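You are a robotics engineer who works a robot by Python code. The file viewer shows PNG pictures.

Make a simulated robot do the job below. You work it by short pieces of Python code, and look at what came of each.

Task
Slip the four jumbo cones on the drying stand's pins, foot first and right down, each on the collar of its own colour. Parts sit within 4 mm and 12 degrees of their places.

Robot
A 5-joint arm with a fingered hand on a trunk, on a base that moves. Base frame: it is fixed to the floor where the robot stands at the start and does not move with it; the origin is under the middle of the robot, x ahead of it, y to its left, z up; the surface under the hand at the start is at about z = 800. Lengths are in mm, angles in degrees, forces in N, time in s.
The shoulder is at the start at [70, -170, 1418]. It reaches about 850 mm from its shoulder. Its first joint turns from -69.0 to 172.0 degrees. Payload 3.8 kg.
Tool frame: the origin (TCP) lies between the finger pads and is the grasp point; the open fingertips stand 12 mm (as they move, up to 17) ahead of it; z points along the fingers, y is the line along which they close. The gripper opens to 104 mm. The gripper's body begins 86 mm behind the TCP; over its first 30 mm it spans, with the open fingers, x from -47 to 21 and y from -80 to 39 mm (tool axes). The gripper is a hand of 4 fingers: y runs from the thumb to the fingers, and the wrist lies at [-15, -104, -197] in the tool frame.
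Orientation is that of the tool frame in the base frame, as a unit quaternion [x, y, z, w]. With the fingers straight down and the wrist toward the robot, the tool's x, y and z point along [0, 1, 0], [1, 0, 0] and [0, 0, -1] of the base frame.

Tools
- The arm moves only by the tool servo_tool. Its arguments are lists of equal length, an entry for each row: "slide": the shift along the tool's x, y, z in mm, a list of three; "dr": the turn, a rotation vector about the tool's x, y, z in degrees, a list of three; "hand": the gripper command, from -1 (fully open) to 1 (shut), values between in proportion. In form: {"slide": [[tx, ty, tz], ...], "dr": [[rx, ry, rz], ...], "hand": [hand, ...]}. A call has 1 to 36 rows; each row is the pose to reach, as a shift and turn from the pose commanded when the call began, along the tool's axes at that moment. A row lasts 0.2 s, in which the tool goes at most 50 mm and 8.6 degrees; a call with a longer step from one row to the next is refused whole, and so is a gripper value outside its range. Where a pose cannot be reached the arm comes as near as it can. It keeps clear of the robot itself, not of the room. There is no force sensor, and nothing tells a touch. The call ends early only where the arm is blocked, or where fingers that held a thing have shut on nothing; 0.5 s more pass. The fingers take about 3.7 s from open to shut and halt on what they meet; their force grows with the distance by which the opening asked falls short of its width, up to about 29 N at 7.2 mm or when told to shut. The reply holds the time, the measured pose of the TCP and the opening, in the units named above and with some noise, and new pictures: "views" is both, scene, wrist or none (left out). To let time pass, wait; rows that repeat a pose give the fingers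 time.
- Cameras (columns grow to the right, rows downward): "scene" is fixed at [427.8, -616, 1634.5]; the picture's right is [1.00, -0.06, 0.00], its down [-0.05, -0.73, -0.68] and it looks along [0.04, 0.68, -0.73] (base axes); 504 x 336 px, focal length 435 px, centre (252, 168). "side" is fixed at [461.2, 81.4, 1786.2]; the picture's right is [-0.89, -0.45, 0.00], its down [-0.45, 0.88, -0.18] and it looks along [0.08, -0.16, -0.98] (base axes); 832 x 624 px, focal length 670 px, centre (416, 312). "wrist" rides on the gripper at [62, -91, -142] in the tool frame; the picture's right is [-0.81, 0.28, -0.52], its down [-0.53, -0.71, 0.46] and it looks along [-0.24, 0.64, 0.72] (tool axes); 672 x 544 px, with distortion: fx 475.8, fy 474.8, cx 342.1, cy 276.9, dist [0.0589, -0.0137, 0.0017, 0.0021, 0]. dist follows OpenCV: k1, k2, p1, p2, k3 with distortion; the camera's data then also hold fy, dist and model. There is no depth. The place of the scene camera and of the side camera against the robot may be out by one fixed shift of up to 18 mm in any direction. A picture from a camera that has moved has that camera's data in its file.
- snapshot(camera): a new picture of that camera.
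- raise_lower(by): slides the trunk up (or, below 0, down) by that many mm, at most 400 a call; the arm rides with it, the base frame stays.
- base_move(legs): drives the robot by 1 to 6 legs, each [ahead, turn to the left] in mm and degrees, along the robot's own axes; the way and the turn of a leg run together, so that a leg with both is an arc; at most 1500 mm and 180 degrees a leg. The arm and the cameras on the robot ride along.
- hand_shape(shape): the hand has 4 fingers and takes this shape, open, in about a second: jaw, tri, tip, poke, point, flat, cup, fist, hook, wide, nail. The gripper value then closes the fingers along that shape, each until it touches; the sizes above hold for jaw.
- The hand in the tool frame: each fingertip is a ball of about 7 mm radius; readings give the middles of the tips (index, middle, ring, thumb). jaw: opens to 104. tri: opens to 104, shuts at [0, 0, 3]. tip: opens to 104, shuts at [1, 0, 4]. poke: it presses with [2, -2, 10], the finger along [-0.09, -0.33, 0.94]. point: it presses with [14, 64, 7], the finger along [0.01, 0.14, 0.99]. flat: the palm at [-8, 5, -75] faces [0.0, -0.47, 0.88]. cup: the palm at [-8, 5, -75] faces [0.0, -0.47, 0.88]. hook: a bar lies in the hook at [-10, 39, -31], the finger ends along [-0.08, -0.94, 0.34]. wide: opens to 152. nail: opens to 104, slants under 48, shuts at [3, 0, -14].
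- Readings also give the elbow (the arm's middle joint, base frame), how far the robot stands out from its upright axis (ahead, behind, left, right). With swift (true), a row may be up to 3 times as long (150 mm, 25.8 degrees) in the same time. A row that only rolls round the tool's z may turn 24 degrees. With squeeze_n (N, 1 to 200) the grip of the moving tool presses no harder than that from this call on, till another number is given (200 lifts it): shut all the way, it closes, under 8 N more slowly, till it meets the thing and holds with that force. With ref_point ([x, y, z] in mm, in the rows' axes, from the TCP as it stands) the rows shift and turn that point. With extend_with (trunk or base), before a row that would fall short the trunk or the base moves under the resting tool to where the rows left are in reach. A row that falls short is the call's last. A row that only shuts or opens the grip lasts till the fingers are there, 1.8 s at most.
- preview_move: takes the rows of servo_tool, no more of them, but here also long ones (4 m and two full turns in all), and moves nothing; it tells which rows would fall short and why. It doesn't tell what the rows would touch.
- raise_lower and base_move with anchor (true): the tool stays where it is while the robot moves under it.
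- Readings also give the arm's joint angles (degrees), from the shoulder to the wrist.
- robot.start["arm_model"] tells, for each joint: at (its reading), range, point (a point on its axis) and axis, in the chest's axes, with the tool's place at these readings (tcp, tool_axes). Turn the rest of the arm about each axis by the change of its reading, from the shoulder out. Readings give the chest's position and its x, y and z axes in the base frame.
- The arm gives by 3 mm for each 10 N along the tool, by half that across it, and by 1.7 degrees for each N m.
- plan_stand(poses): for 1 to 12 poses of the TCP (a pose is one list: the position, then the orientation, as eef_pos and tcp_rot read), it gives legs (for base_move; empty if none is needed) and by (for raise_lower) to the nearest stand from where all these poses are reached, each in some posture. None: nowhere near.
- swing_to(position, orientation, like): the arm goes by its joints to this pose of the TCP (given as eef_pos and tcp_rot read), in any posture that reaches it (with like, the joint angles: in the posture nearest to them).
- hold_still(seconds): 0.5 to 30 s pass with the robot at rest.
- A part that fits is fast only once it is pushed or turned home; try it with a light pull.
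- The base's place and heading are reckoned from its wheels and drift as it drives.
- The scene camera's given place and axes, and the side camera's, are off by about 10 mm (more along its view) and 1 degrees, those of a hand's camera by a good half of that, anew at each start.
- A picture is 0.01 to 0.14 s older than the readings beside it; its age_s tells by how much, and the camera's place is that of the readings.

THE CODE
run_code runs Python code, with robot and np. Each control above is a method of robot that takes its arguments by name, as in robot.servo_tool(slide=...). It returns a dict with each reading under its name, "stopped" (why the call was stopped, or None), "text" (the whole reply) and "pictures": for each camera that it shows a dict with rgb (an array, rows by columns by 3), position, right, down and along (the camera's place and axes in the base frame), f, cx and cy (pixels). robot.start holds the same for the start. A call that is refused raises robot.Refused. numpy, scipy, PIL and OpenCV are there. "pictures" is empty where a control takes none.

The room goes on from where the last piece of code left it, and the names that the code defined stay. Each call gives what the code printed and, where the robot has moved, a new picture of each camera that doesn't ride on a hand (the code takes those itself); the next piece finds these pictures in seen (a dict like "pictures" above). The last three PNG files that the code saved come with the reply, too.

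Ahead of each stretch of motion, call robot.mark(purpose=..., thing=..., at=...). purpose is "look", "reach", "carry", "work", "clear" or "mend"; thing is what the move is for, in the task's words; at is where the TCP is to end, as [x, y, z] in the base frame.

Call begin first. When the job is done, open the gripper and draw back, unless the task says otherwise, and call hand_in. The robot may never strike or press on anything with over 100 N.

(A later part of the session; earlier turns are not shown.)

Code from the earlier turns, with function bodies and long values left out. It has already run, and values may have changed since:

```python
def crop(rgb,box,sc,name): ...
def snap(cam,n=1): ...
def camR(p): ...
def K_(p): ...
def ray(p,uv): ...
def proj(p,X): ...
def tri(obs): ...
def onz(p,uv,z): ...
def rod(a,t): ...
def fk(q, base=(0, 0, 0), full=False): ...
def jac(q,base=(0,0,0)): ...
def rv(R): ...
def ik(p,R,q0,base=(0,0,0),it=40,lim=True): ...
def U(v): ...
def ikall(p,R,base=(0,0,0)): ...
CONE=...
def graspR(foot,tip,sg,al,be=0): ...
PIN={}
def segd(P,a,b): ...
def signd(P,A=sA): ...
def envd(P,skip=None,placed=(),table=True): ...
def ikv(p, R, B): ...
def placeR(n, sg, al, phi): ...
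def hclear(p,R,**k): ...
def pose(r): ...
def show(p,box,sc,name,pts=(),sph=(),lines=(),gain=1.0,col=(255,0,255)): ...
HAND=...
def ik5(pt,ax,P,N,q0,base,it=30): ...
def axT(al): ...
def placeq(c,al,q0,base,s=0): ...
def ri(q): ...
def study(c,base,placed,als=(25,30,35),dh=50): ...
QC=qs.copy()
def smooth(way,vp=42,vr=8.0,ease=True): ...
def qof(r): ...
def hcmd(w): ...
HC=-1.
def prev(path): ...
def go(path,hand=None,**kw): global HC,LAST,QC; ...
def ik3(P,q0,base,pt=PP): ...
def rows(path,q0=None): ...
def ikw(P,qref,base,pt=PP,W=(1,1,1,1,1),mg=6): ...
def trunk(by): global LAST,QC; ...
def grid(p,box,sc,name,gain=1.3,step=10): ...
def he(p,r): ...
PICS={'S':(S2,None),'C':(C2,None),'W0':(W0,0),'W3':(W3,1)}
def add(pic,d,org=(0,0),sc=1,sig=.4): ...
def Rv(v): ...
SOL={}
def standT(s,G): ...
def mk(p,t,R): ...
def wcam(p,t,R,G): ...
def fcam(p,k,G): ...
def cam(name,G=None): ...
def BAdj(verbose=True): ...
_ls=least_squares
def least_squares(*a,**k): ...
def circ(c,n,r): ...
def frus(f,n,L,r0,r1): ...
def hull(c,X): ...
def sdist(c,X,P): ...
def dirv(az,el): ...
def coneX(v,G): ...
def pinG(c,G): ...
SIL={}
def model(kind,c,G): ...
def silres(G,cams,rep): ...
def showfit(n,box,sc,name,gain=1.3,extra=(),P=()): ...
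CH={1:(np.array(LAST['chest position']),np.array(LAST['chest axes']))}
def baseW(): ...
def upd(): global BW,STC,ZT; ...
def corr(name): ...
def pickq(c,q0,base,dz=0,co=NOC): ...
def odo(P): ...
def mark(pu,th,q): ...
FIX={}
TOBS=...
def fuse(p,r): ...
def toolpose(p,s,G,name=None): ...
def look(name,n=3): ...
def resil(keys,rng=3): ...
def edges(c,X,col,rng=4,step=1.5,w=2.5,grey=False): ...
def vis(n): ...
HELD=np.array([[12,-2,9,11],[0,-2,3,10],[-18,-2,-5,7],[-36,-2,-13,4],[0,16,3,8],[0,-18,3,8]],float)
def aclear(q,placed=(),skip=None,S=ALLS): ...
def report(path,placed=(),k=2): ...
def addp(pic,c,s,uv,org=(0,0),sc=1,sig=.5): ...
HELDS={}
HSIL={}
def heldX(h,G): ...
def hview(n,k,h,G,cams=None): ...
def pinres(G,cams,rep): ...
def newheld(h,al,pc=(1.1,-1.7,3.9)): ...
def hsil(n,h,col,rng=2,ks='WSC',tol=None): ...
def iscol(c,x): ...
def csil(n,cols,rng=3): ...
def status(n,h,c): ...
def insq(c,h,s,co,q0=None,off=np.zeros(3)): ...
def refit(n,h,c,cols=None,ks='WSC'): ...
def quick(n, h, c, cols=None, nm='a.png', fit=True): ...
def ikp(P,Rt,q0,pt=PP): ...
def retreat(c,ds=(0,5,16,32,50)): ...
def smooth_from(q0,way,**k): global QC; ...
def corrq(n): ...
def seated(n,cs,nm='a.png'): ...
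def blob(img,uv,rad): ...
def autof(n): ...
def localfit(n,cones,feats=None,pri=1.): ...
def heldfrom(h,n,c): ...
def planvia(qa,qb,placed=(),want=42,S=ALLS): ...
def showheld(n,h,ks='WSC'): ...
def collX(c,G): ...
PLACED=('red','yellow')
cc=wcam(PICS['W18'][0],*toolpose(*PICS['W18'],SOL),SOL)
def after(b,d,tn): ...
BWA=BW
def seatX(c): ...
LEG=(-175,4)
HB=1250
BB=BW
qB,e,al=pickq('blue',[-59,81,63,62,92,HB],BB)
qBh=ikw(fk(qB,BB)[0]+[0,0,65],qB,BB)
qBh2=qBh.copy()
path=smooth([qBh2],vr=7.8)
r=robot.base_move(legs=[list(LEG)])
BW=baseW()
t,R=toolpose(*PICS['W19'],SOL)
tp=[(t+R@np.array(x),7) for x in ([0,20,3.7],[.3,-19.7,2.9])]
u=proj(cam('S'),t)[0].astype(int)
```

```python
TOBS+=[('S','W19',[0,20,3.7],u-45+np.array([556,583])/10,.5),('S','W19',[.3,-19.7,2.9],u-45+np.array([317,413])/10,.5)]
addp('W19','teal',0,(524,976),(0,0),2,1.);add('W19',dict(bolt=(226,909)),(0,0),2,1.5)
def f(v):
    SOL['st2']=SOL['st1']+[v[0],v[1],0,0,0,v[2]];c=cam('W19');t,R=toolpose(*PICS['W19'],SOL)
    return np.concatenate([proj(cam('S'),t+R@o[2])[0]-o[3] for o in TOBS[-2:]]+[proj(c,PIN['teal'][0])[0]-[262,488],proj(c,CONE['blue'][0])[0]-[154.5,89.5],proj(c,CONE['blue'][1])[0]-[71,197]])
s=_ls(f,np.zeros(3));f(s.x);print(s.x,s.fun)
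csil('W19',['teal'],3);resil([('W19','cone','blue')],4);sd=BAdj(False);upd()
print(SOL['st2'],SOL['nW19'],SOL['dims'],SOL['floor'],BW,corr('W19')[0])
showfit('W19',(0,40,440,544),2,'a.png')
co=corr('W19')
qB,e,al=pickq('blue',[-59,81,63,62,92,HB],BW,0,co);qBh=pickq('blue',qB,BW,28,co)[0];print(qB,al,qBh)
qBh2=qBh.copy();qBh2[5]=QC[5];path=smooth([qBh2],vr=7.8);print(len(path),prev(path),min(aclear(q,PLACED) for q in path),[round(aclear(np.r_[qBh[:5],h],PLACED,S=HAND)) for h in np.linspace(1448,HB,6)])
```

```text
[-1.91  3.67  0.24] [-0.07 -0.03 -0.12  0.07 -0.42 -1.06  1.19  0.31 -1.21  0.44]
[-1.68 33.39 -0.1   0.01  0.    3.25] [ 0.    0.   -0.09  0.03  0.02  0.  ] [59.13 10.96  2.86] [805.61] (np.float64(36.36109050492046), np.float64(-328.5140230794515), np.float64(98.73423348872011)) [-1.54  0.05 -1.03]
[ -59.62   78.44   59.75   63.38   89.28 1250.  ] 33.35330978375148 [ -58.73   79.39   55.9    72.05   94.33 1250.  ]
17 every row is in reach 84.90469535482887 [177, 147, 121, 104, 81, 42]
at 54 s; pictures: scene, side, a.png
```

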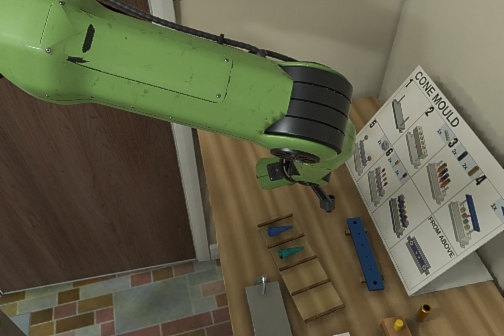

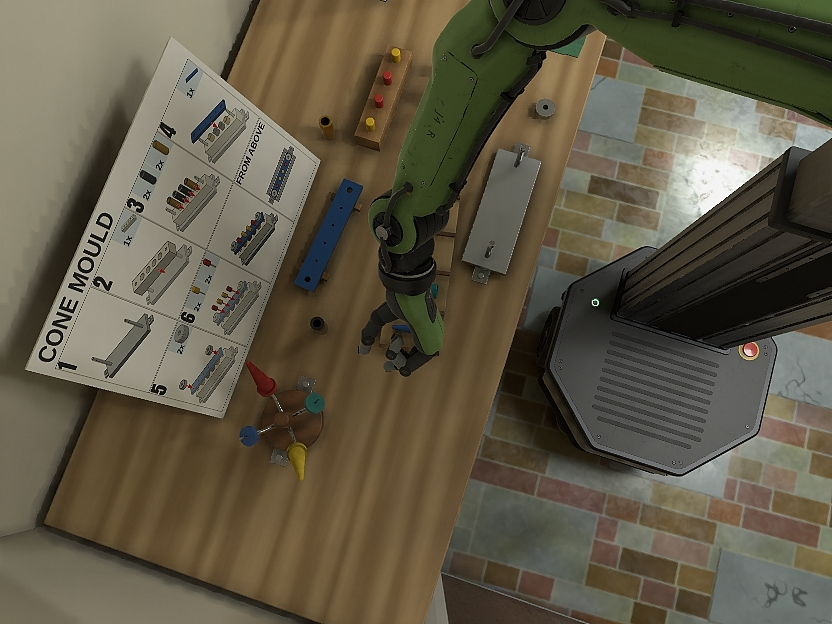

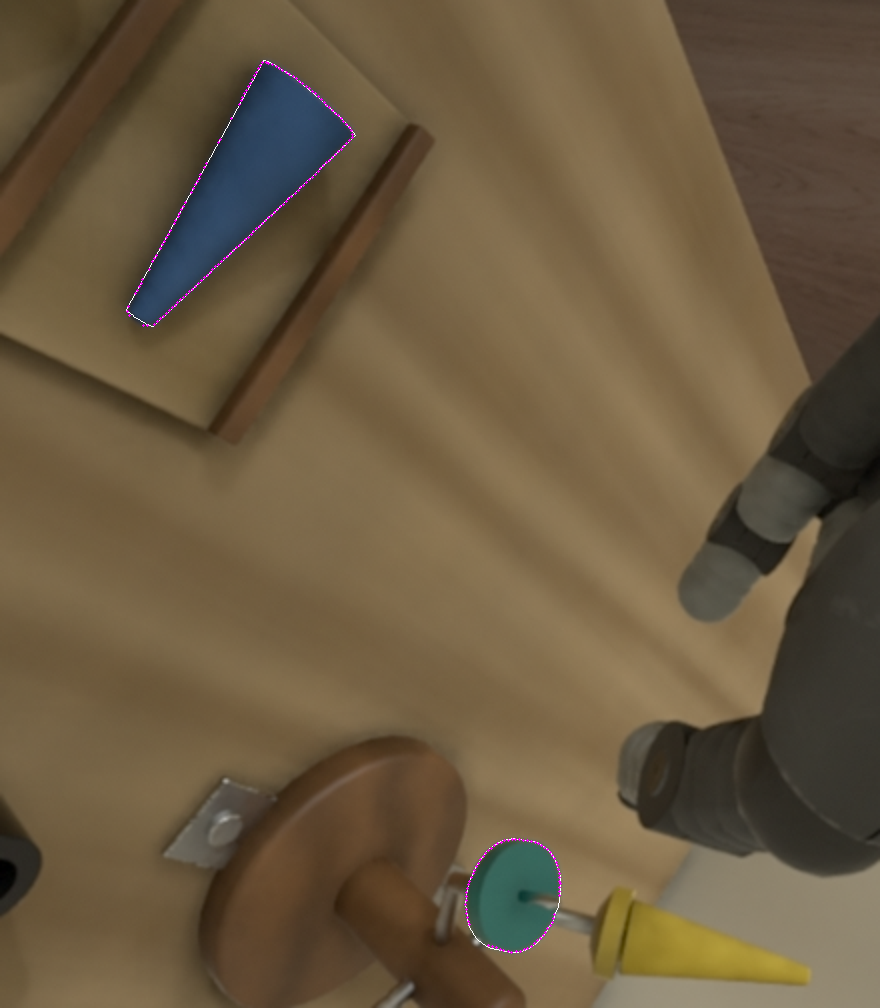

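```python
mark('reach','blue jumbo cone',qB)
r=go(path);assert not r['stopped']
trunk(HB-QC[5]);look('W20',3)
localfit('W20',['blue'],feats={})
t,R=toolpose(*PICS['W20'],SOL,'W20');tp=[(t+R@np.array(x),7) for x in ([0,20,3.7],[.3,-19.7,2.9])]
u=proj(cam('S'),t)[0].astype(int);print(u);show(fcam(FIX['W20']['S'],'S',SOL),(u[0]-45,u[1]-45,u[0]+45,u[1]+45),10,'b.png',sph=tp,gain=1.4)
u2=proj(cam('C'),t)[0].astype(int);print(u2);show(fcam(FIX['W20']['C'],'C',SOL),(u2[0]-35,u2[1]-35,u2[0]+35,u2[1]+35),10,'c.png',sph=tp,gain=1.4)
```

```text
stopped None t 58.2 pos [525.8, -82.1, 1042.8] w 24.9 tips [0.5, 20.5, 3.3] [0.3, -19.9, 2.9] 
  dq [-0.17  0.11  0.1  -0.15  0.27 -0.5 ]
trunk None [526.0, -81.6, 845.8] [-0.17  0.21  0.1  -0.15  0.27 -0.7 ]
local [-0.75  0.4   0.55  0.01  0.02 -0.01] {} {'blue': 40}
pinch - grip point [-0.95  2.46 29.54] corr [-2.49  2.52  0.5 ]
[418 329]
[276 221]
at 61 s; pictures: scene, side, a.png, b.png, c.png
```

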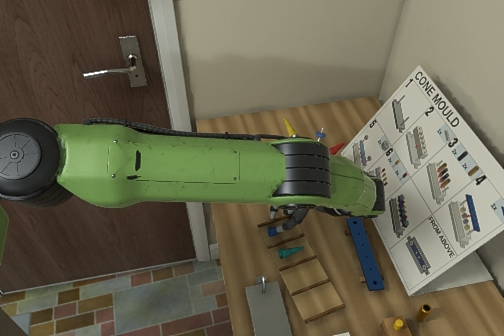

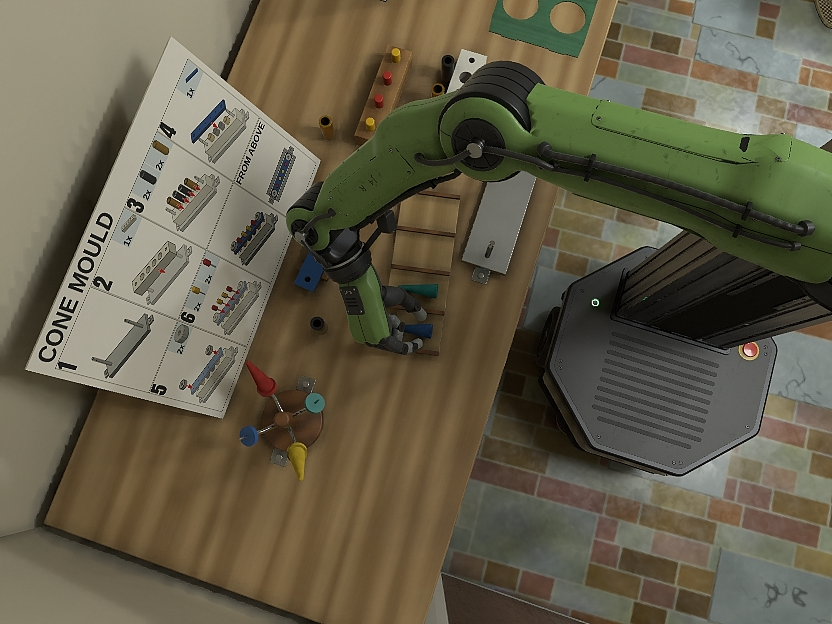

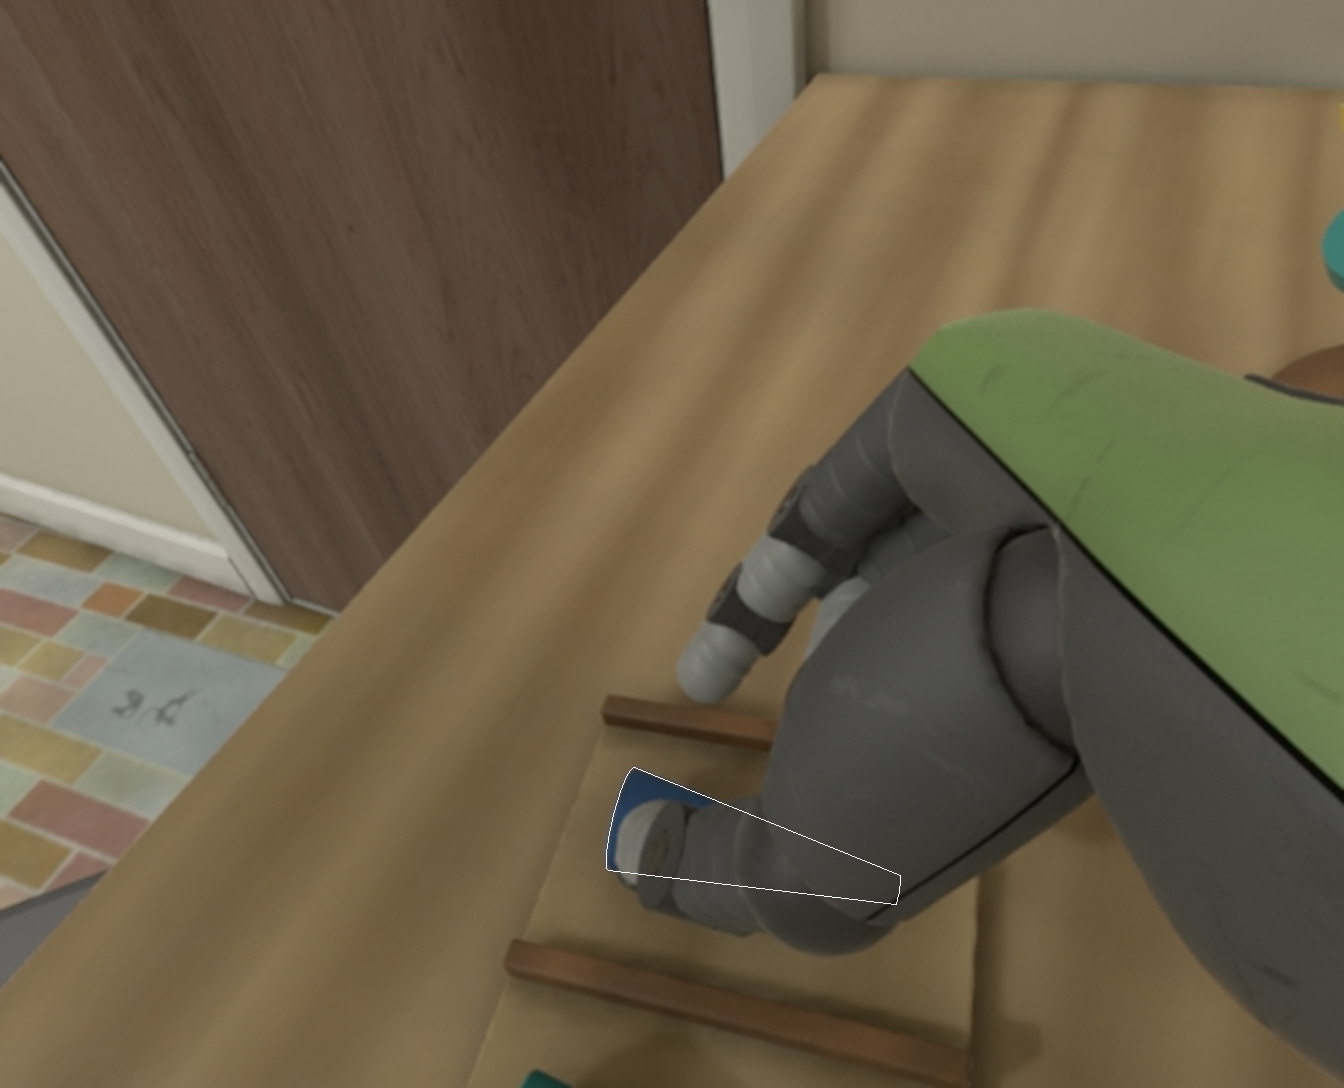

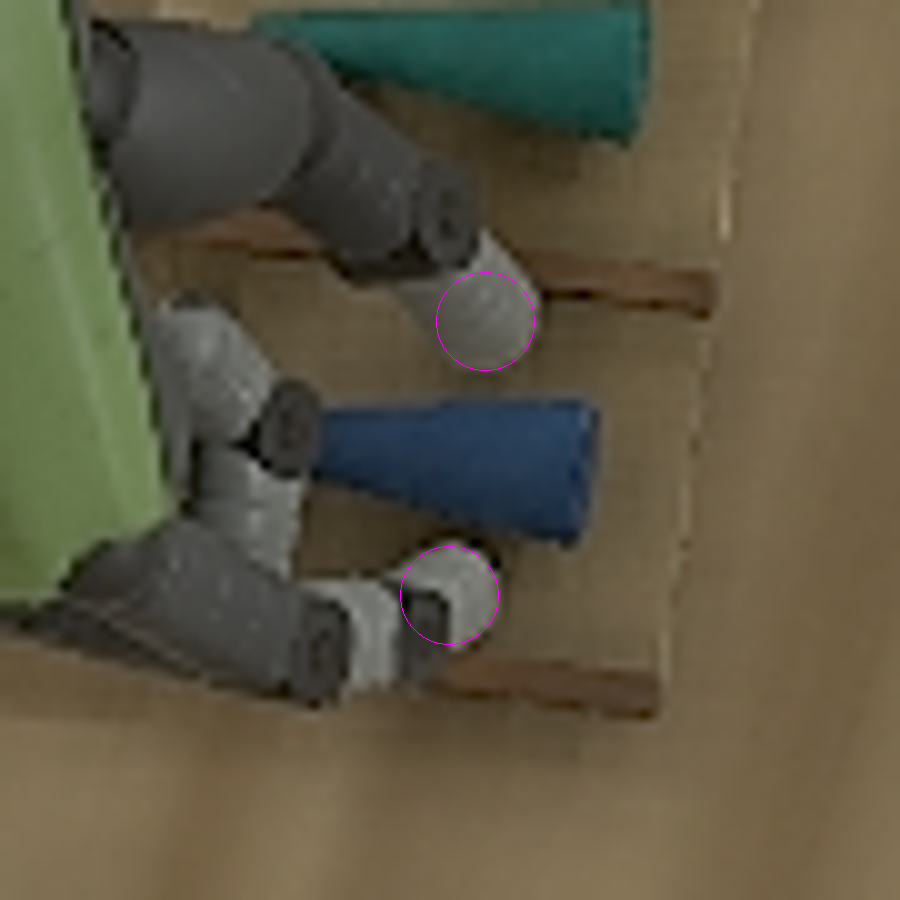

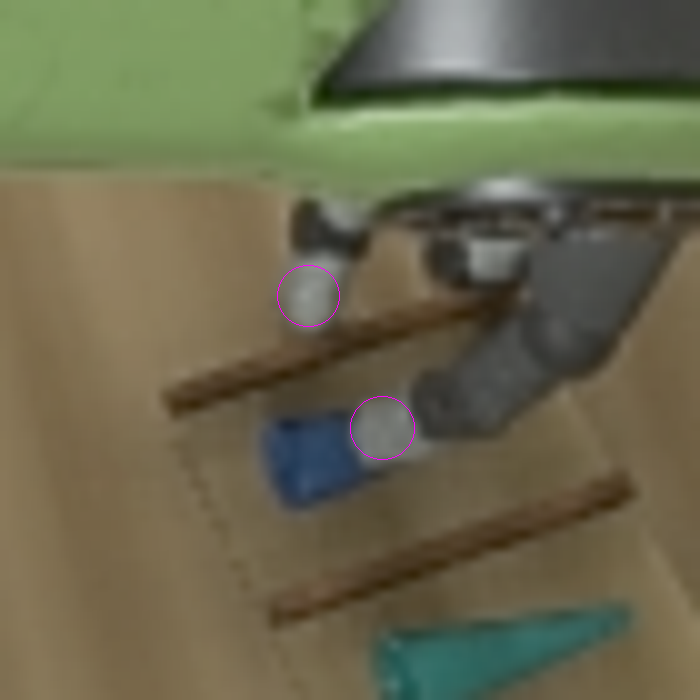

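```python
cop=corrq('W20');path=[pickq('blue',QC,BW,dz,cop)[0] for dz in (24,16,9,3.5,0.8)]
pv=prev(path);print(pv,[round(aclear(q,S=HAND)) for q in path]);assert pv.startswith('every')
r=go(path+[path[-1]],hand=[HC]*5+[1]);look('W21',3)
showfit(cam('W21'),(240,280,440,480),5,'a.png',extra=[model('cone','blue',SOL)],gain=1.4)
heldfrom('hblue','W21','blue')
co=(np.array([-1.5,1.5,-.5]),np.eye(3))
qe=insq('blue','hblue',0,co,np.array([-47,95,63,20,47,QC[5]]));qb=insq('blue','hblue',45,co,qe)
print(ri(qe),aclear(qe,PLACED,'blue',HAND),aclear(qe,PLACED,'blue',HAND[2:]))
lift=[pickq('blue',QC,BW,dz,cop)[0] for dz in (6,16,28)]
path=lift+smooth_from(lift[-1],planvia(lift[-1],qb,PLACED),vr=7.5,vp=32,ease=False)+[insq('blue','hblue',s,co,qe) for s in (35,27,23)];print(len(path));report(path,PLACED,1)
print(prev(path))
```

```text
every row is in reach [37, 31, 25, 20, 18]
stopped None t 63.7 pos [525.8, -83.4, 818.2] w 8.7 tips [1.6, 12.1, 5.0] [2.1, -15.1, 2.9] 
  dq [ 0.01  0.24 -0.1   0.03  0.21  0.9 ]
hblue [ 15.6   -1.32  12.24 180.13 -25.85]
[-48, 96, 64, 19, 48, 1250] 19.206766451147935 23.535484009693263
[ 5.7   5.55 -9.68 28.84 -0.08 -1.14 -0.36  2.01  1.39 -0.16] [2351, 1321, 1256]
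19
[-59, 78, 59, 65, 90] [531, -57, 823] clr 6 stand px [822, 58]
[-59, 79, 57, 69, 91] [532, -57, 833] clr 15 stand px [809, 66]
[-59, 79, 56, 72, 94] [532, -57, 845] clr 25 stand px [796, 77]
[-57, 82, 54, 76, 90] [531, -36, 866] clr 48 stand px [798, 196]
[-55, 85, 53, 80, 87] [533, -14, 889] clr 59 stand px [778, 314]
[-53, 87, 51, 83, 83] [537, 9, 910] clr 56 stand px [726, 418]
[-51, 90, 50, 83, 79] [545, 33, 929] clr 46 stand px [646, 493]
[-49, 92, 48, 83, 76] [556, 59, 944] clr 42 stand px [551, 538]
[-48, 94, 47, 80, 73] [570, 84, 956] clr 46 stand px [454, 551]
[-46, 96, 46, 76, 70] [585, 111, 965] clr 47 stand px [360, 542]
[-45, 97, 46, 70, 67] [603, 135, 971] clr 46 stand px [278, 513]
[-45, 98, 47, 64, 63] [620, 157, 973] clr 42 stand px [207, 475]
[-45, 99, 48, 56, 60] [638, 175, 970] clr 49 stand px [153, 425]
[-45, 99, 51, 47, 57] [654, 190, 964] clr 41 stand px [111, 372]
[-46, 99, 54, 37, 53] [669, 200, 955] clr 27 stand px [92, 314]
[-47, 99, 57, 27, 50] [682, 206, 944] clr 19 stand px [92, 258]
[-47, 98, 58, 26, 49] [679, 202, 935] clr 9 stand px [121, 266]
[-47, 98, 60, 25, 49] [677, 199, 929] clr 1 stand px [143, 273]
[-47, 98, 60, 24, 48] [675, 197, 925] clr -3 stand px [155, 277]
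every row is in reach
at 64 s; pictures: scene, side, a.png
```

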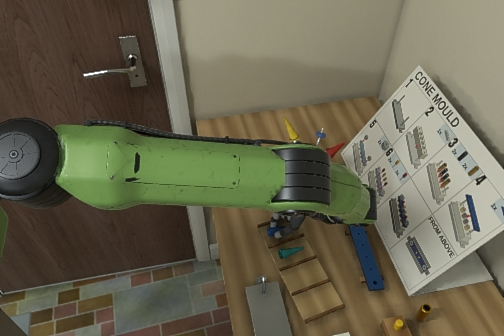

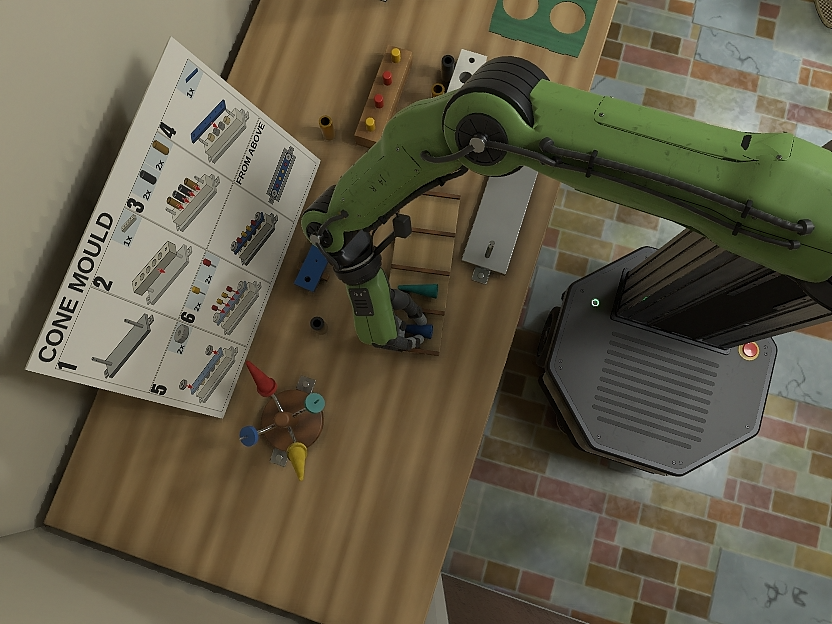

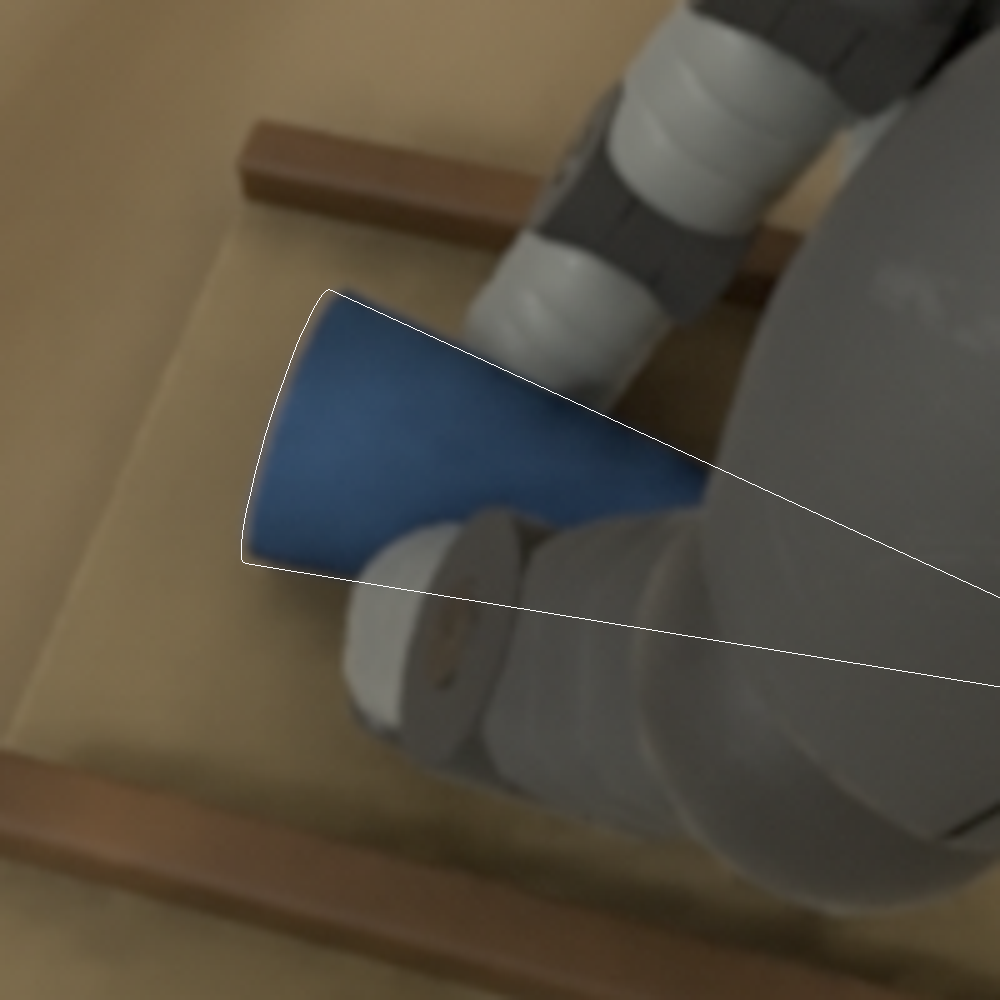

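```python
for n in ('W20','W21'):PICS.pop(n)
mark('carry','blue jumbo cone',qe)
r=go(path);look('W22',4);SOL['nW22']=np.zeros(6)
def showheld(n,h,ks='WSC',box0=(0,60,440,500)):
    for k,nm in zip(ks,'abc'):
        c,X=hview(n,k,h,SOL);u=proj(c,X).mean(0).astype(int);box=box0 if k=='W' else (u[0]-35,u[1]-35,u[0]+35,u[1]+35)
        showfit(c,box,3 if k=='W' else 10,nm+'.png',extra=[X]+[collX(x,SOL) for x in PIN if U(PIN[x][0]-c['position'])@c['along']>.7],P=np.vstack([HSIL.get((n,k,h),np.zeros((0,2)))]+([P for kk,P in SIL.items() if kk[0]==n] if k=='W' else [])))
showheld('W22','hblue')
```

```text
stopped None t 68.0 pos [684.9, 162.3, 923.6] w 10.5 tips [1.6, 12.1, 5.0] [2.1, -15.1, 2.9] 
  dq [-0.29  0.14  0.22 -0.33 -0.22  0.9 ]
at 68 s; pictures: scene, side, a.png, b.png, c.png
```

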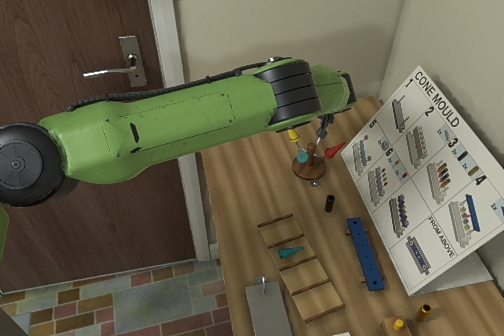

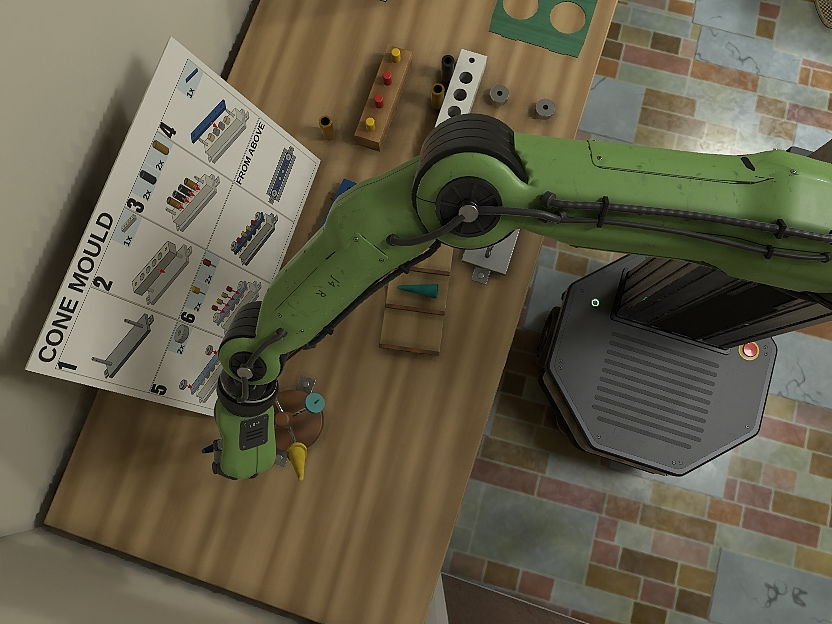

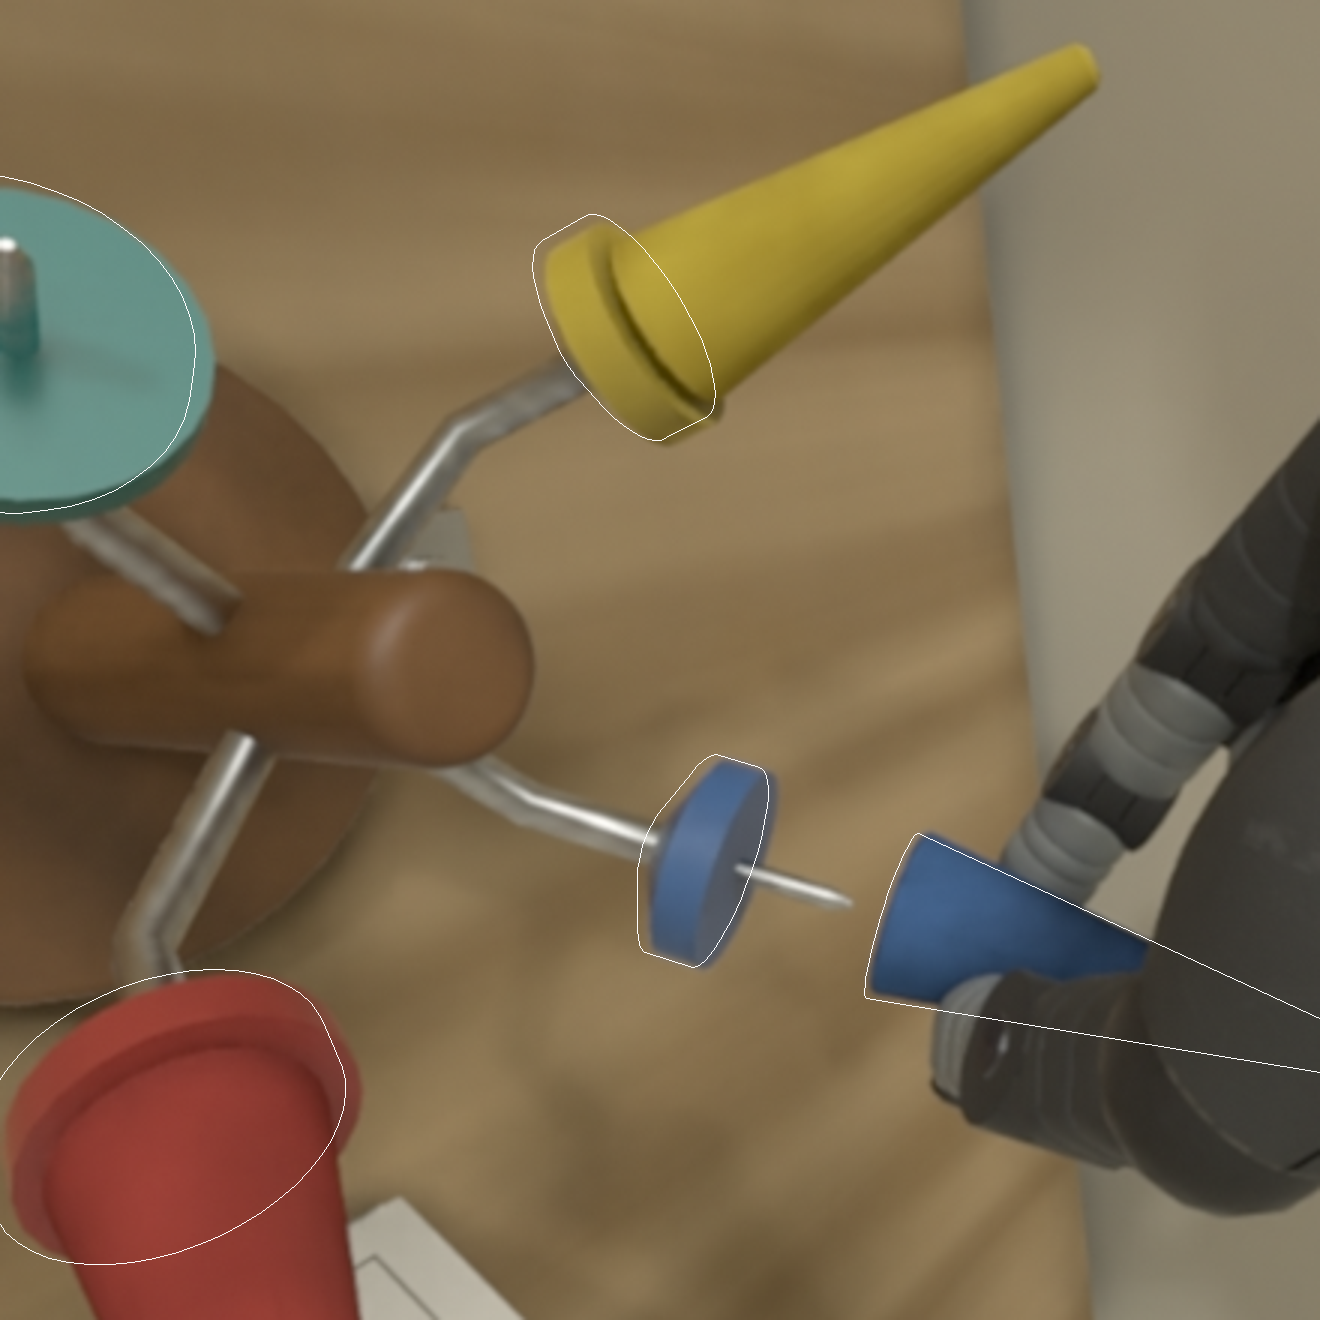

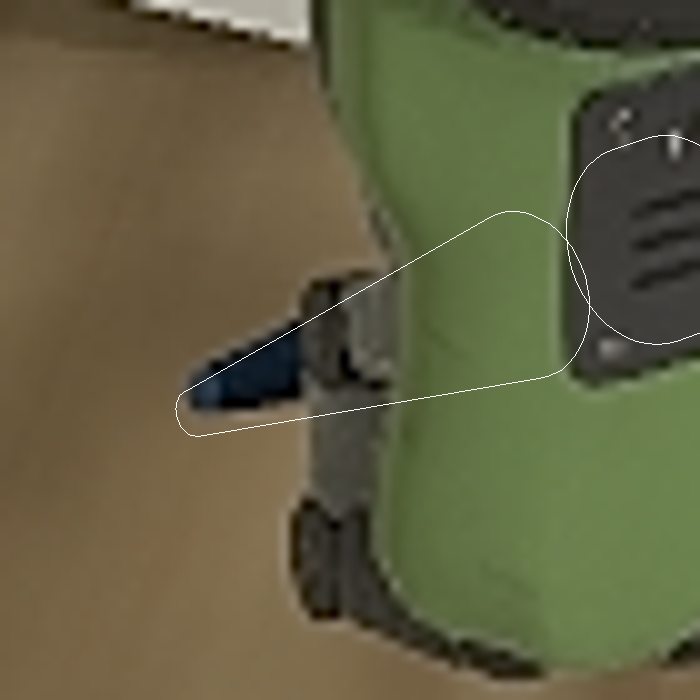

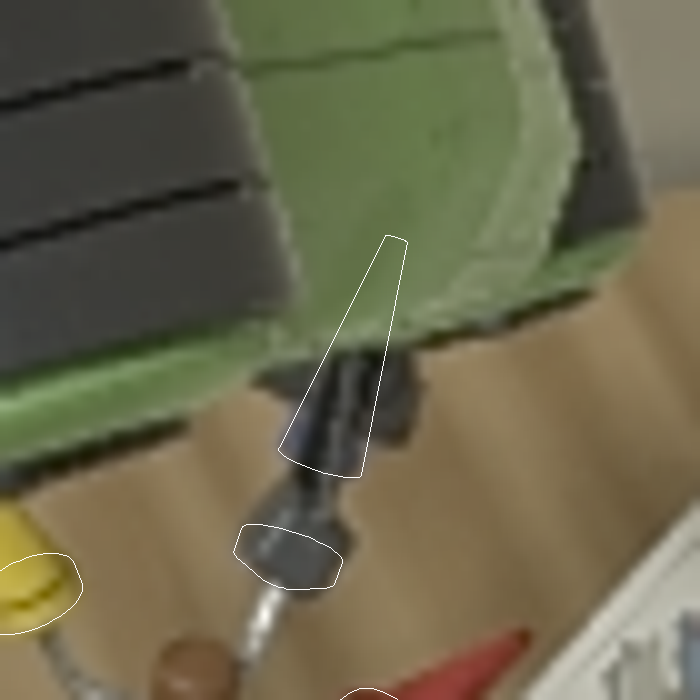

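```python
for c,s_,uv in (('blue',0,(742,868)),('blue',1,(852,903)),('teal',1,(7,243))):addp('W22',c,s_,uv,(0,60),3,1.)
csil('W22',['teal','blue'],7);hsil('W22','hblue','blue',3,'WS',tol=4);BAdj(False)
refit('W22','hblue','blue',None,'WS');print(corr('W22')[0],SOL['st2']);showheld('W22','hblue','WS')
for h in HELDS:
    v=SOL[h];a=dirv(*v[3:]);print(h,v[:3]+a*((np.array([.4,-1.6,4.3])-v[:3])@a))
```

```text
hblue [ 15.16  -0.78  11.23 182.85 -26.54] [0.39 0.41 0.63 0.52 0.79] n [-0.27 -0.3  -0.19 -0.04 -0.02 -0.03] {'teal': 84, 'blue': 72, 'red': 88, 'yellow': 71} {'W': 99, 'S': 26}
foot over collar 22.3, off depth 0.02 lateral 1.07; tilt depth -2.0 lateral -1.3
[-1.89  2.48 -2.08] [-2.16 33.25 -0.21 -0.   -0.    3.15]
hred [ 0.2  -1.32  4.7 ]
hyellow [ 0.35 -1.39  4.4 ]
hblue [ 0.58 -1.5   3.94]
at 68 s; pictures: a.png, b.png
```

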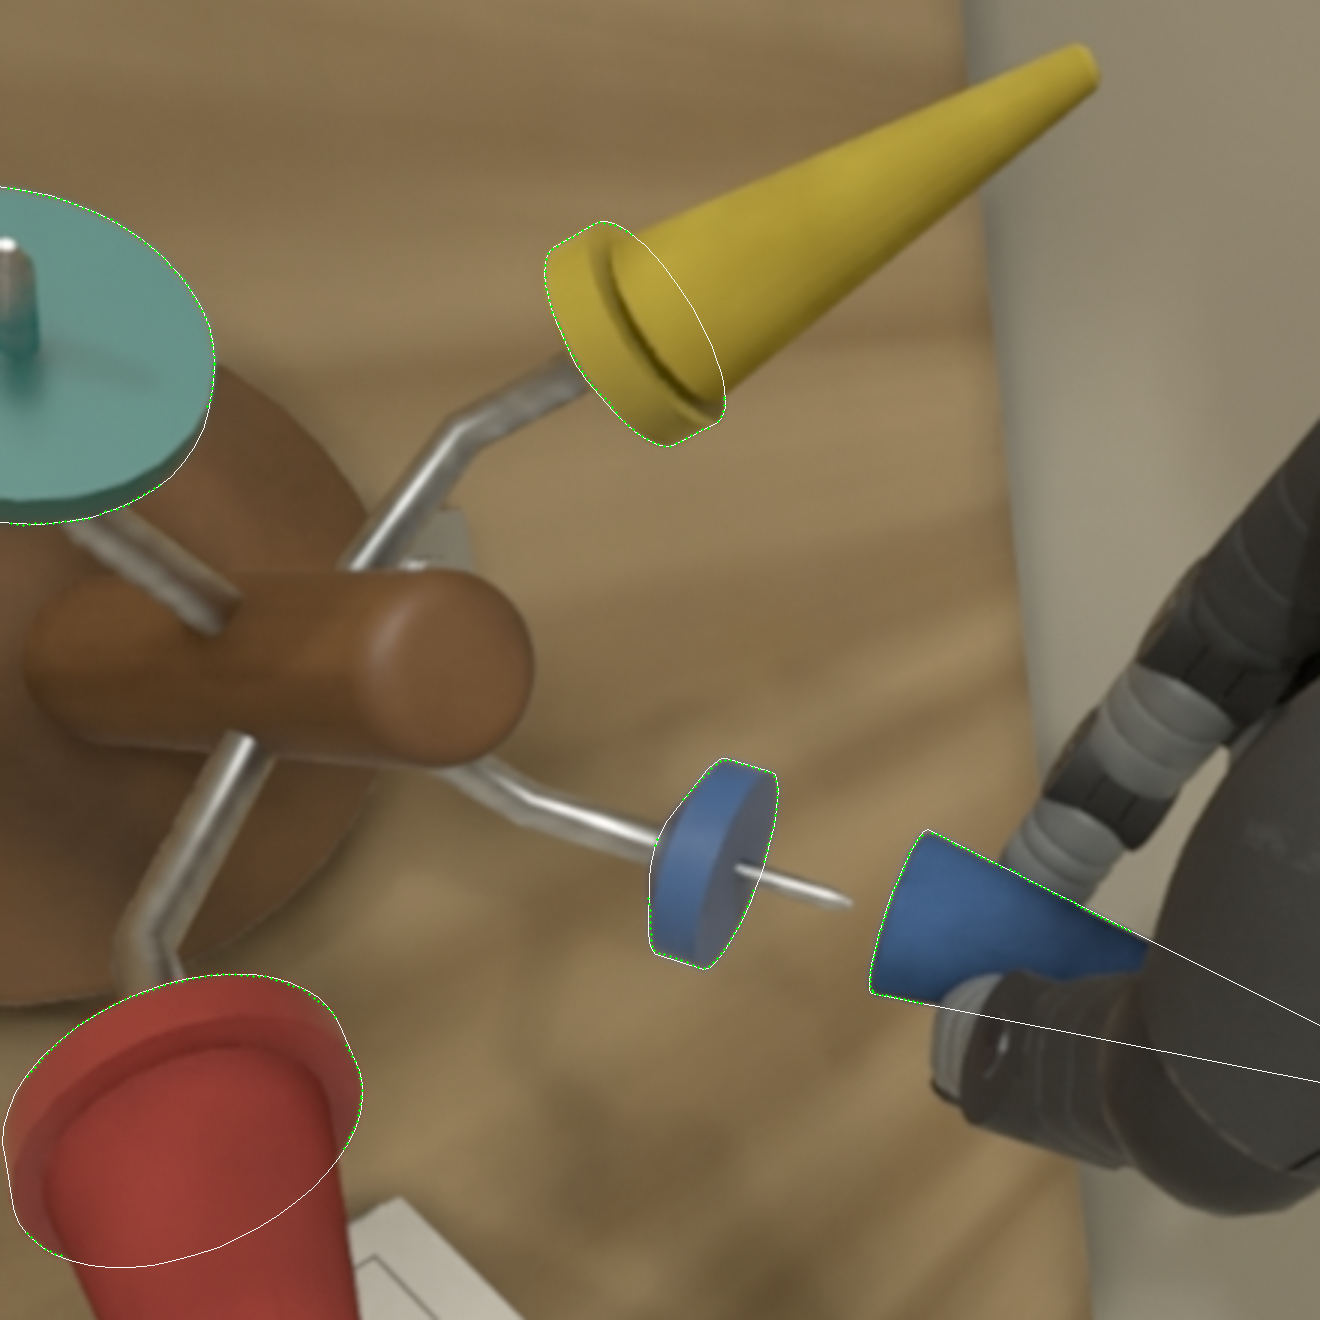

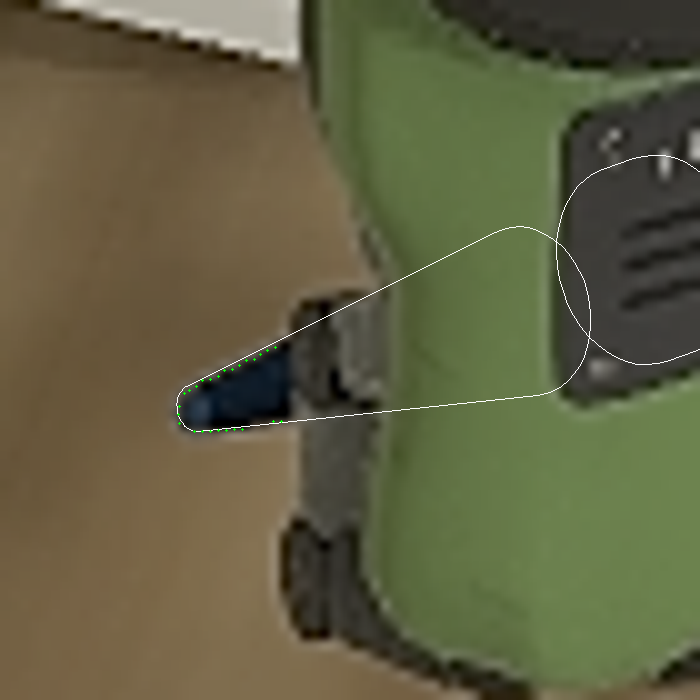

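```python
co=corr('W22');path=[insq('blue','hblue',s,co) for s in (20.5,18.5,16,13,10)]
print(path[0]-QC,prev(path),[round(aclear(q,PLACED,'blue',HAND)) for q in path])
assert np.abs(path[0]-QC).max()<8
r=go(path);look('W23',3);quick('W23','hblue','blue')
```

```text
[-3.04  2.52 -0.41 -0.18  2.46  0.  ] every row is in reach [34, 33, 30, 28, 26]
stopped None t 69.2 pos [683.1, 156.1, 912.3] w 10.5 tips [1.6, 12.1, 5.0] [2.1, -15.1, 2.9] 
  dq [-0.01  0.06  0.07 -0.18  0.14 -1.5 ]
held edge misfit px: n 101 median 0.18 p90 0.44
foot over collar 9.8, off depth 0.89 lateral -0.57; tilt depth -0.2 lateral -0.6
at 69 s; pictures: scene, side, a.png
```

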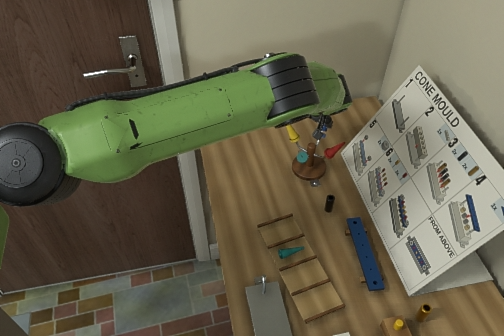

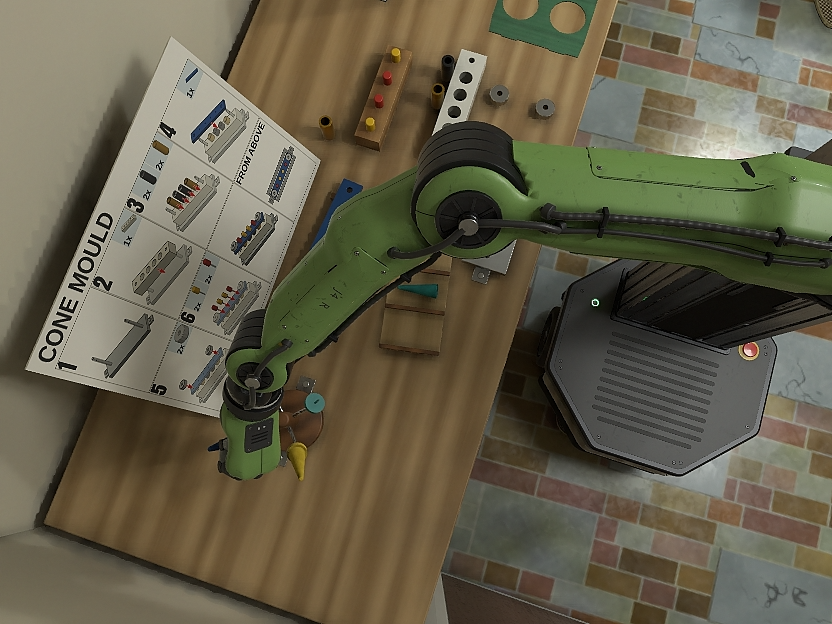

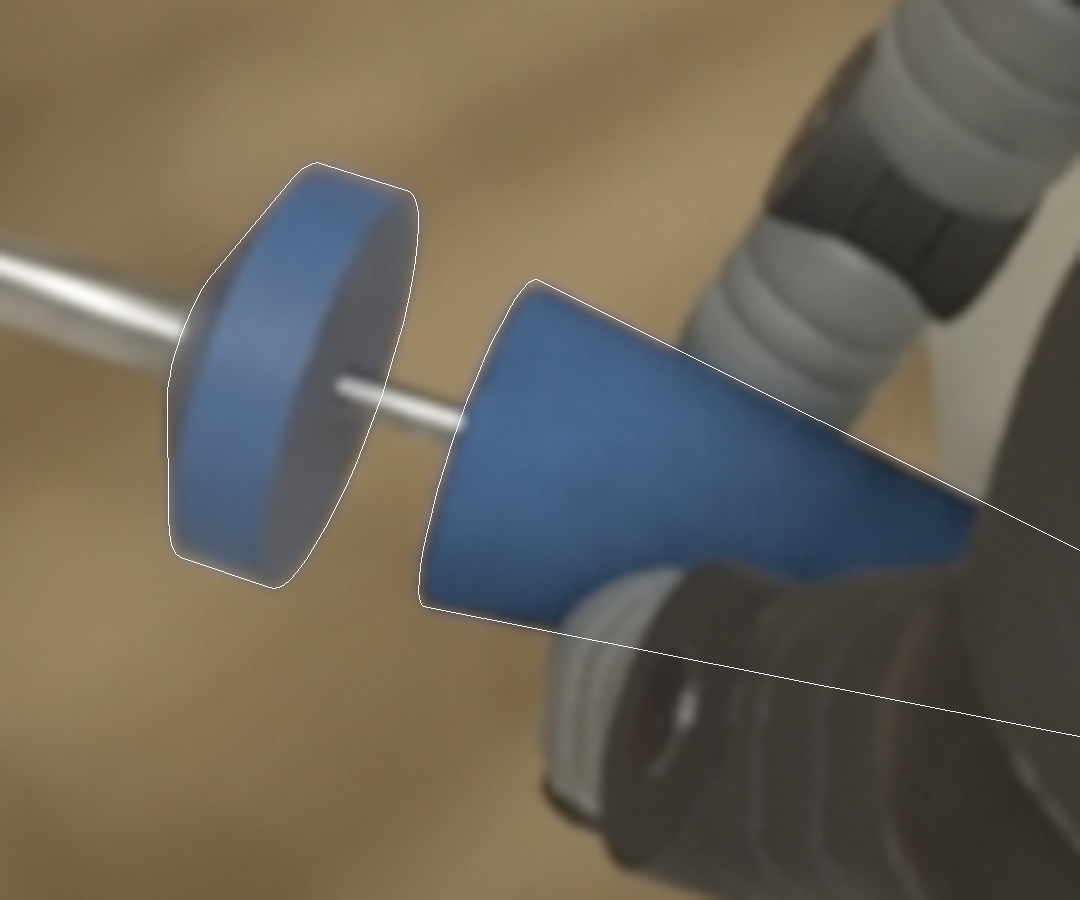

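```python
co=corr('W23');path=[insq('blue','hblue',s,co) for s in (6.5,3,0.6,-0.7)]
print([round(aclear(q,PLACED,'blue',HAND[2:])) for q in path])
mark('work','blue jumbo cone',path[-1])
r=go(path);look('W24',3);quick('W24','hblue','blue',cols=['teal','red','yellow'])
```

```text
[30, 27, 26, 25]
stopped None t 70.3 pos [678.9, 152.6, 903.0] w 9.2 tips [1.9, 11.5, 4.5] [0.3, -15.0, 2.6] 
  dq [-0.17  0.18 -0.01 -0.13  0.21 -1.  ]
held edge misfit px: n 62 median 0.63 p90 1.26
foot over collar -0.4, off depth -0.40 lateral 0.09; tilt depth 0.1 lateral 0.1
at 70 s; pictures: scene, side, a.png
```

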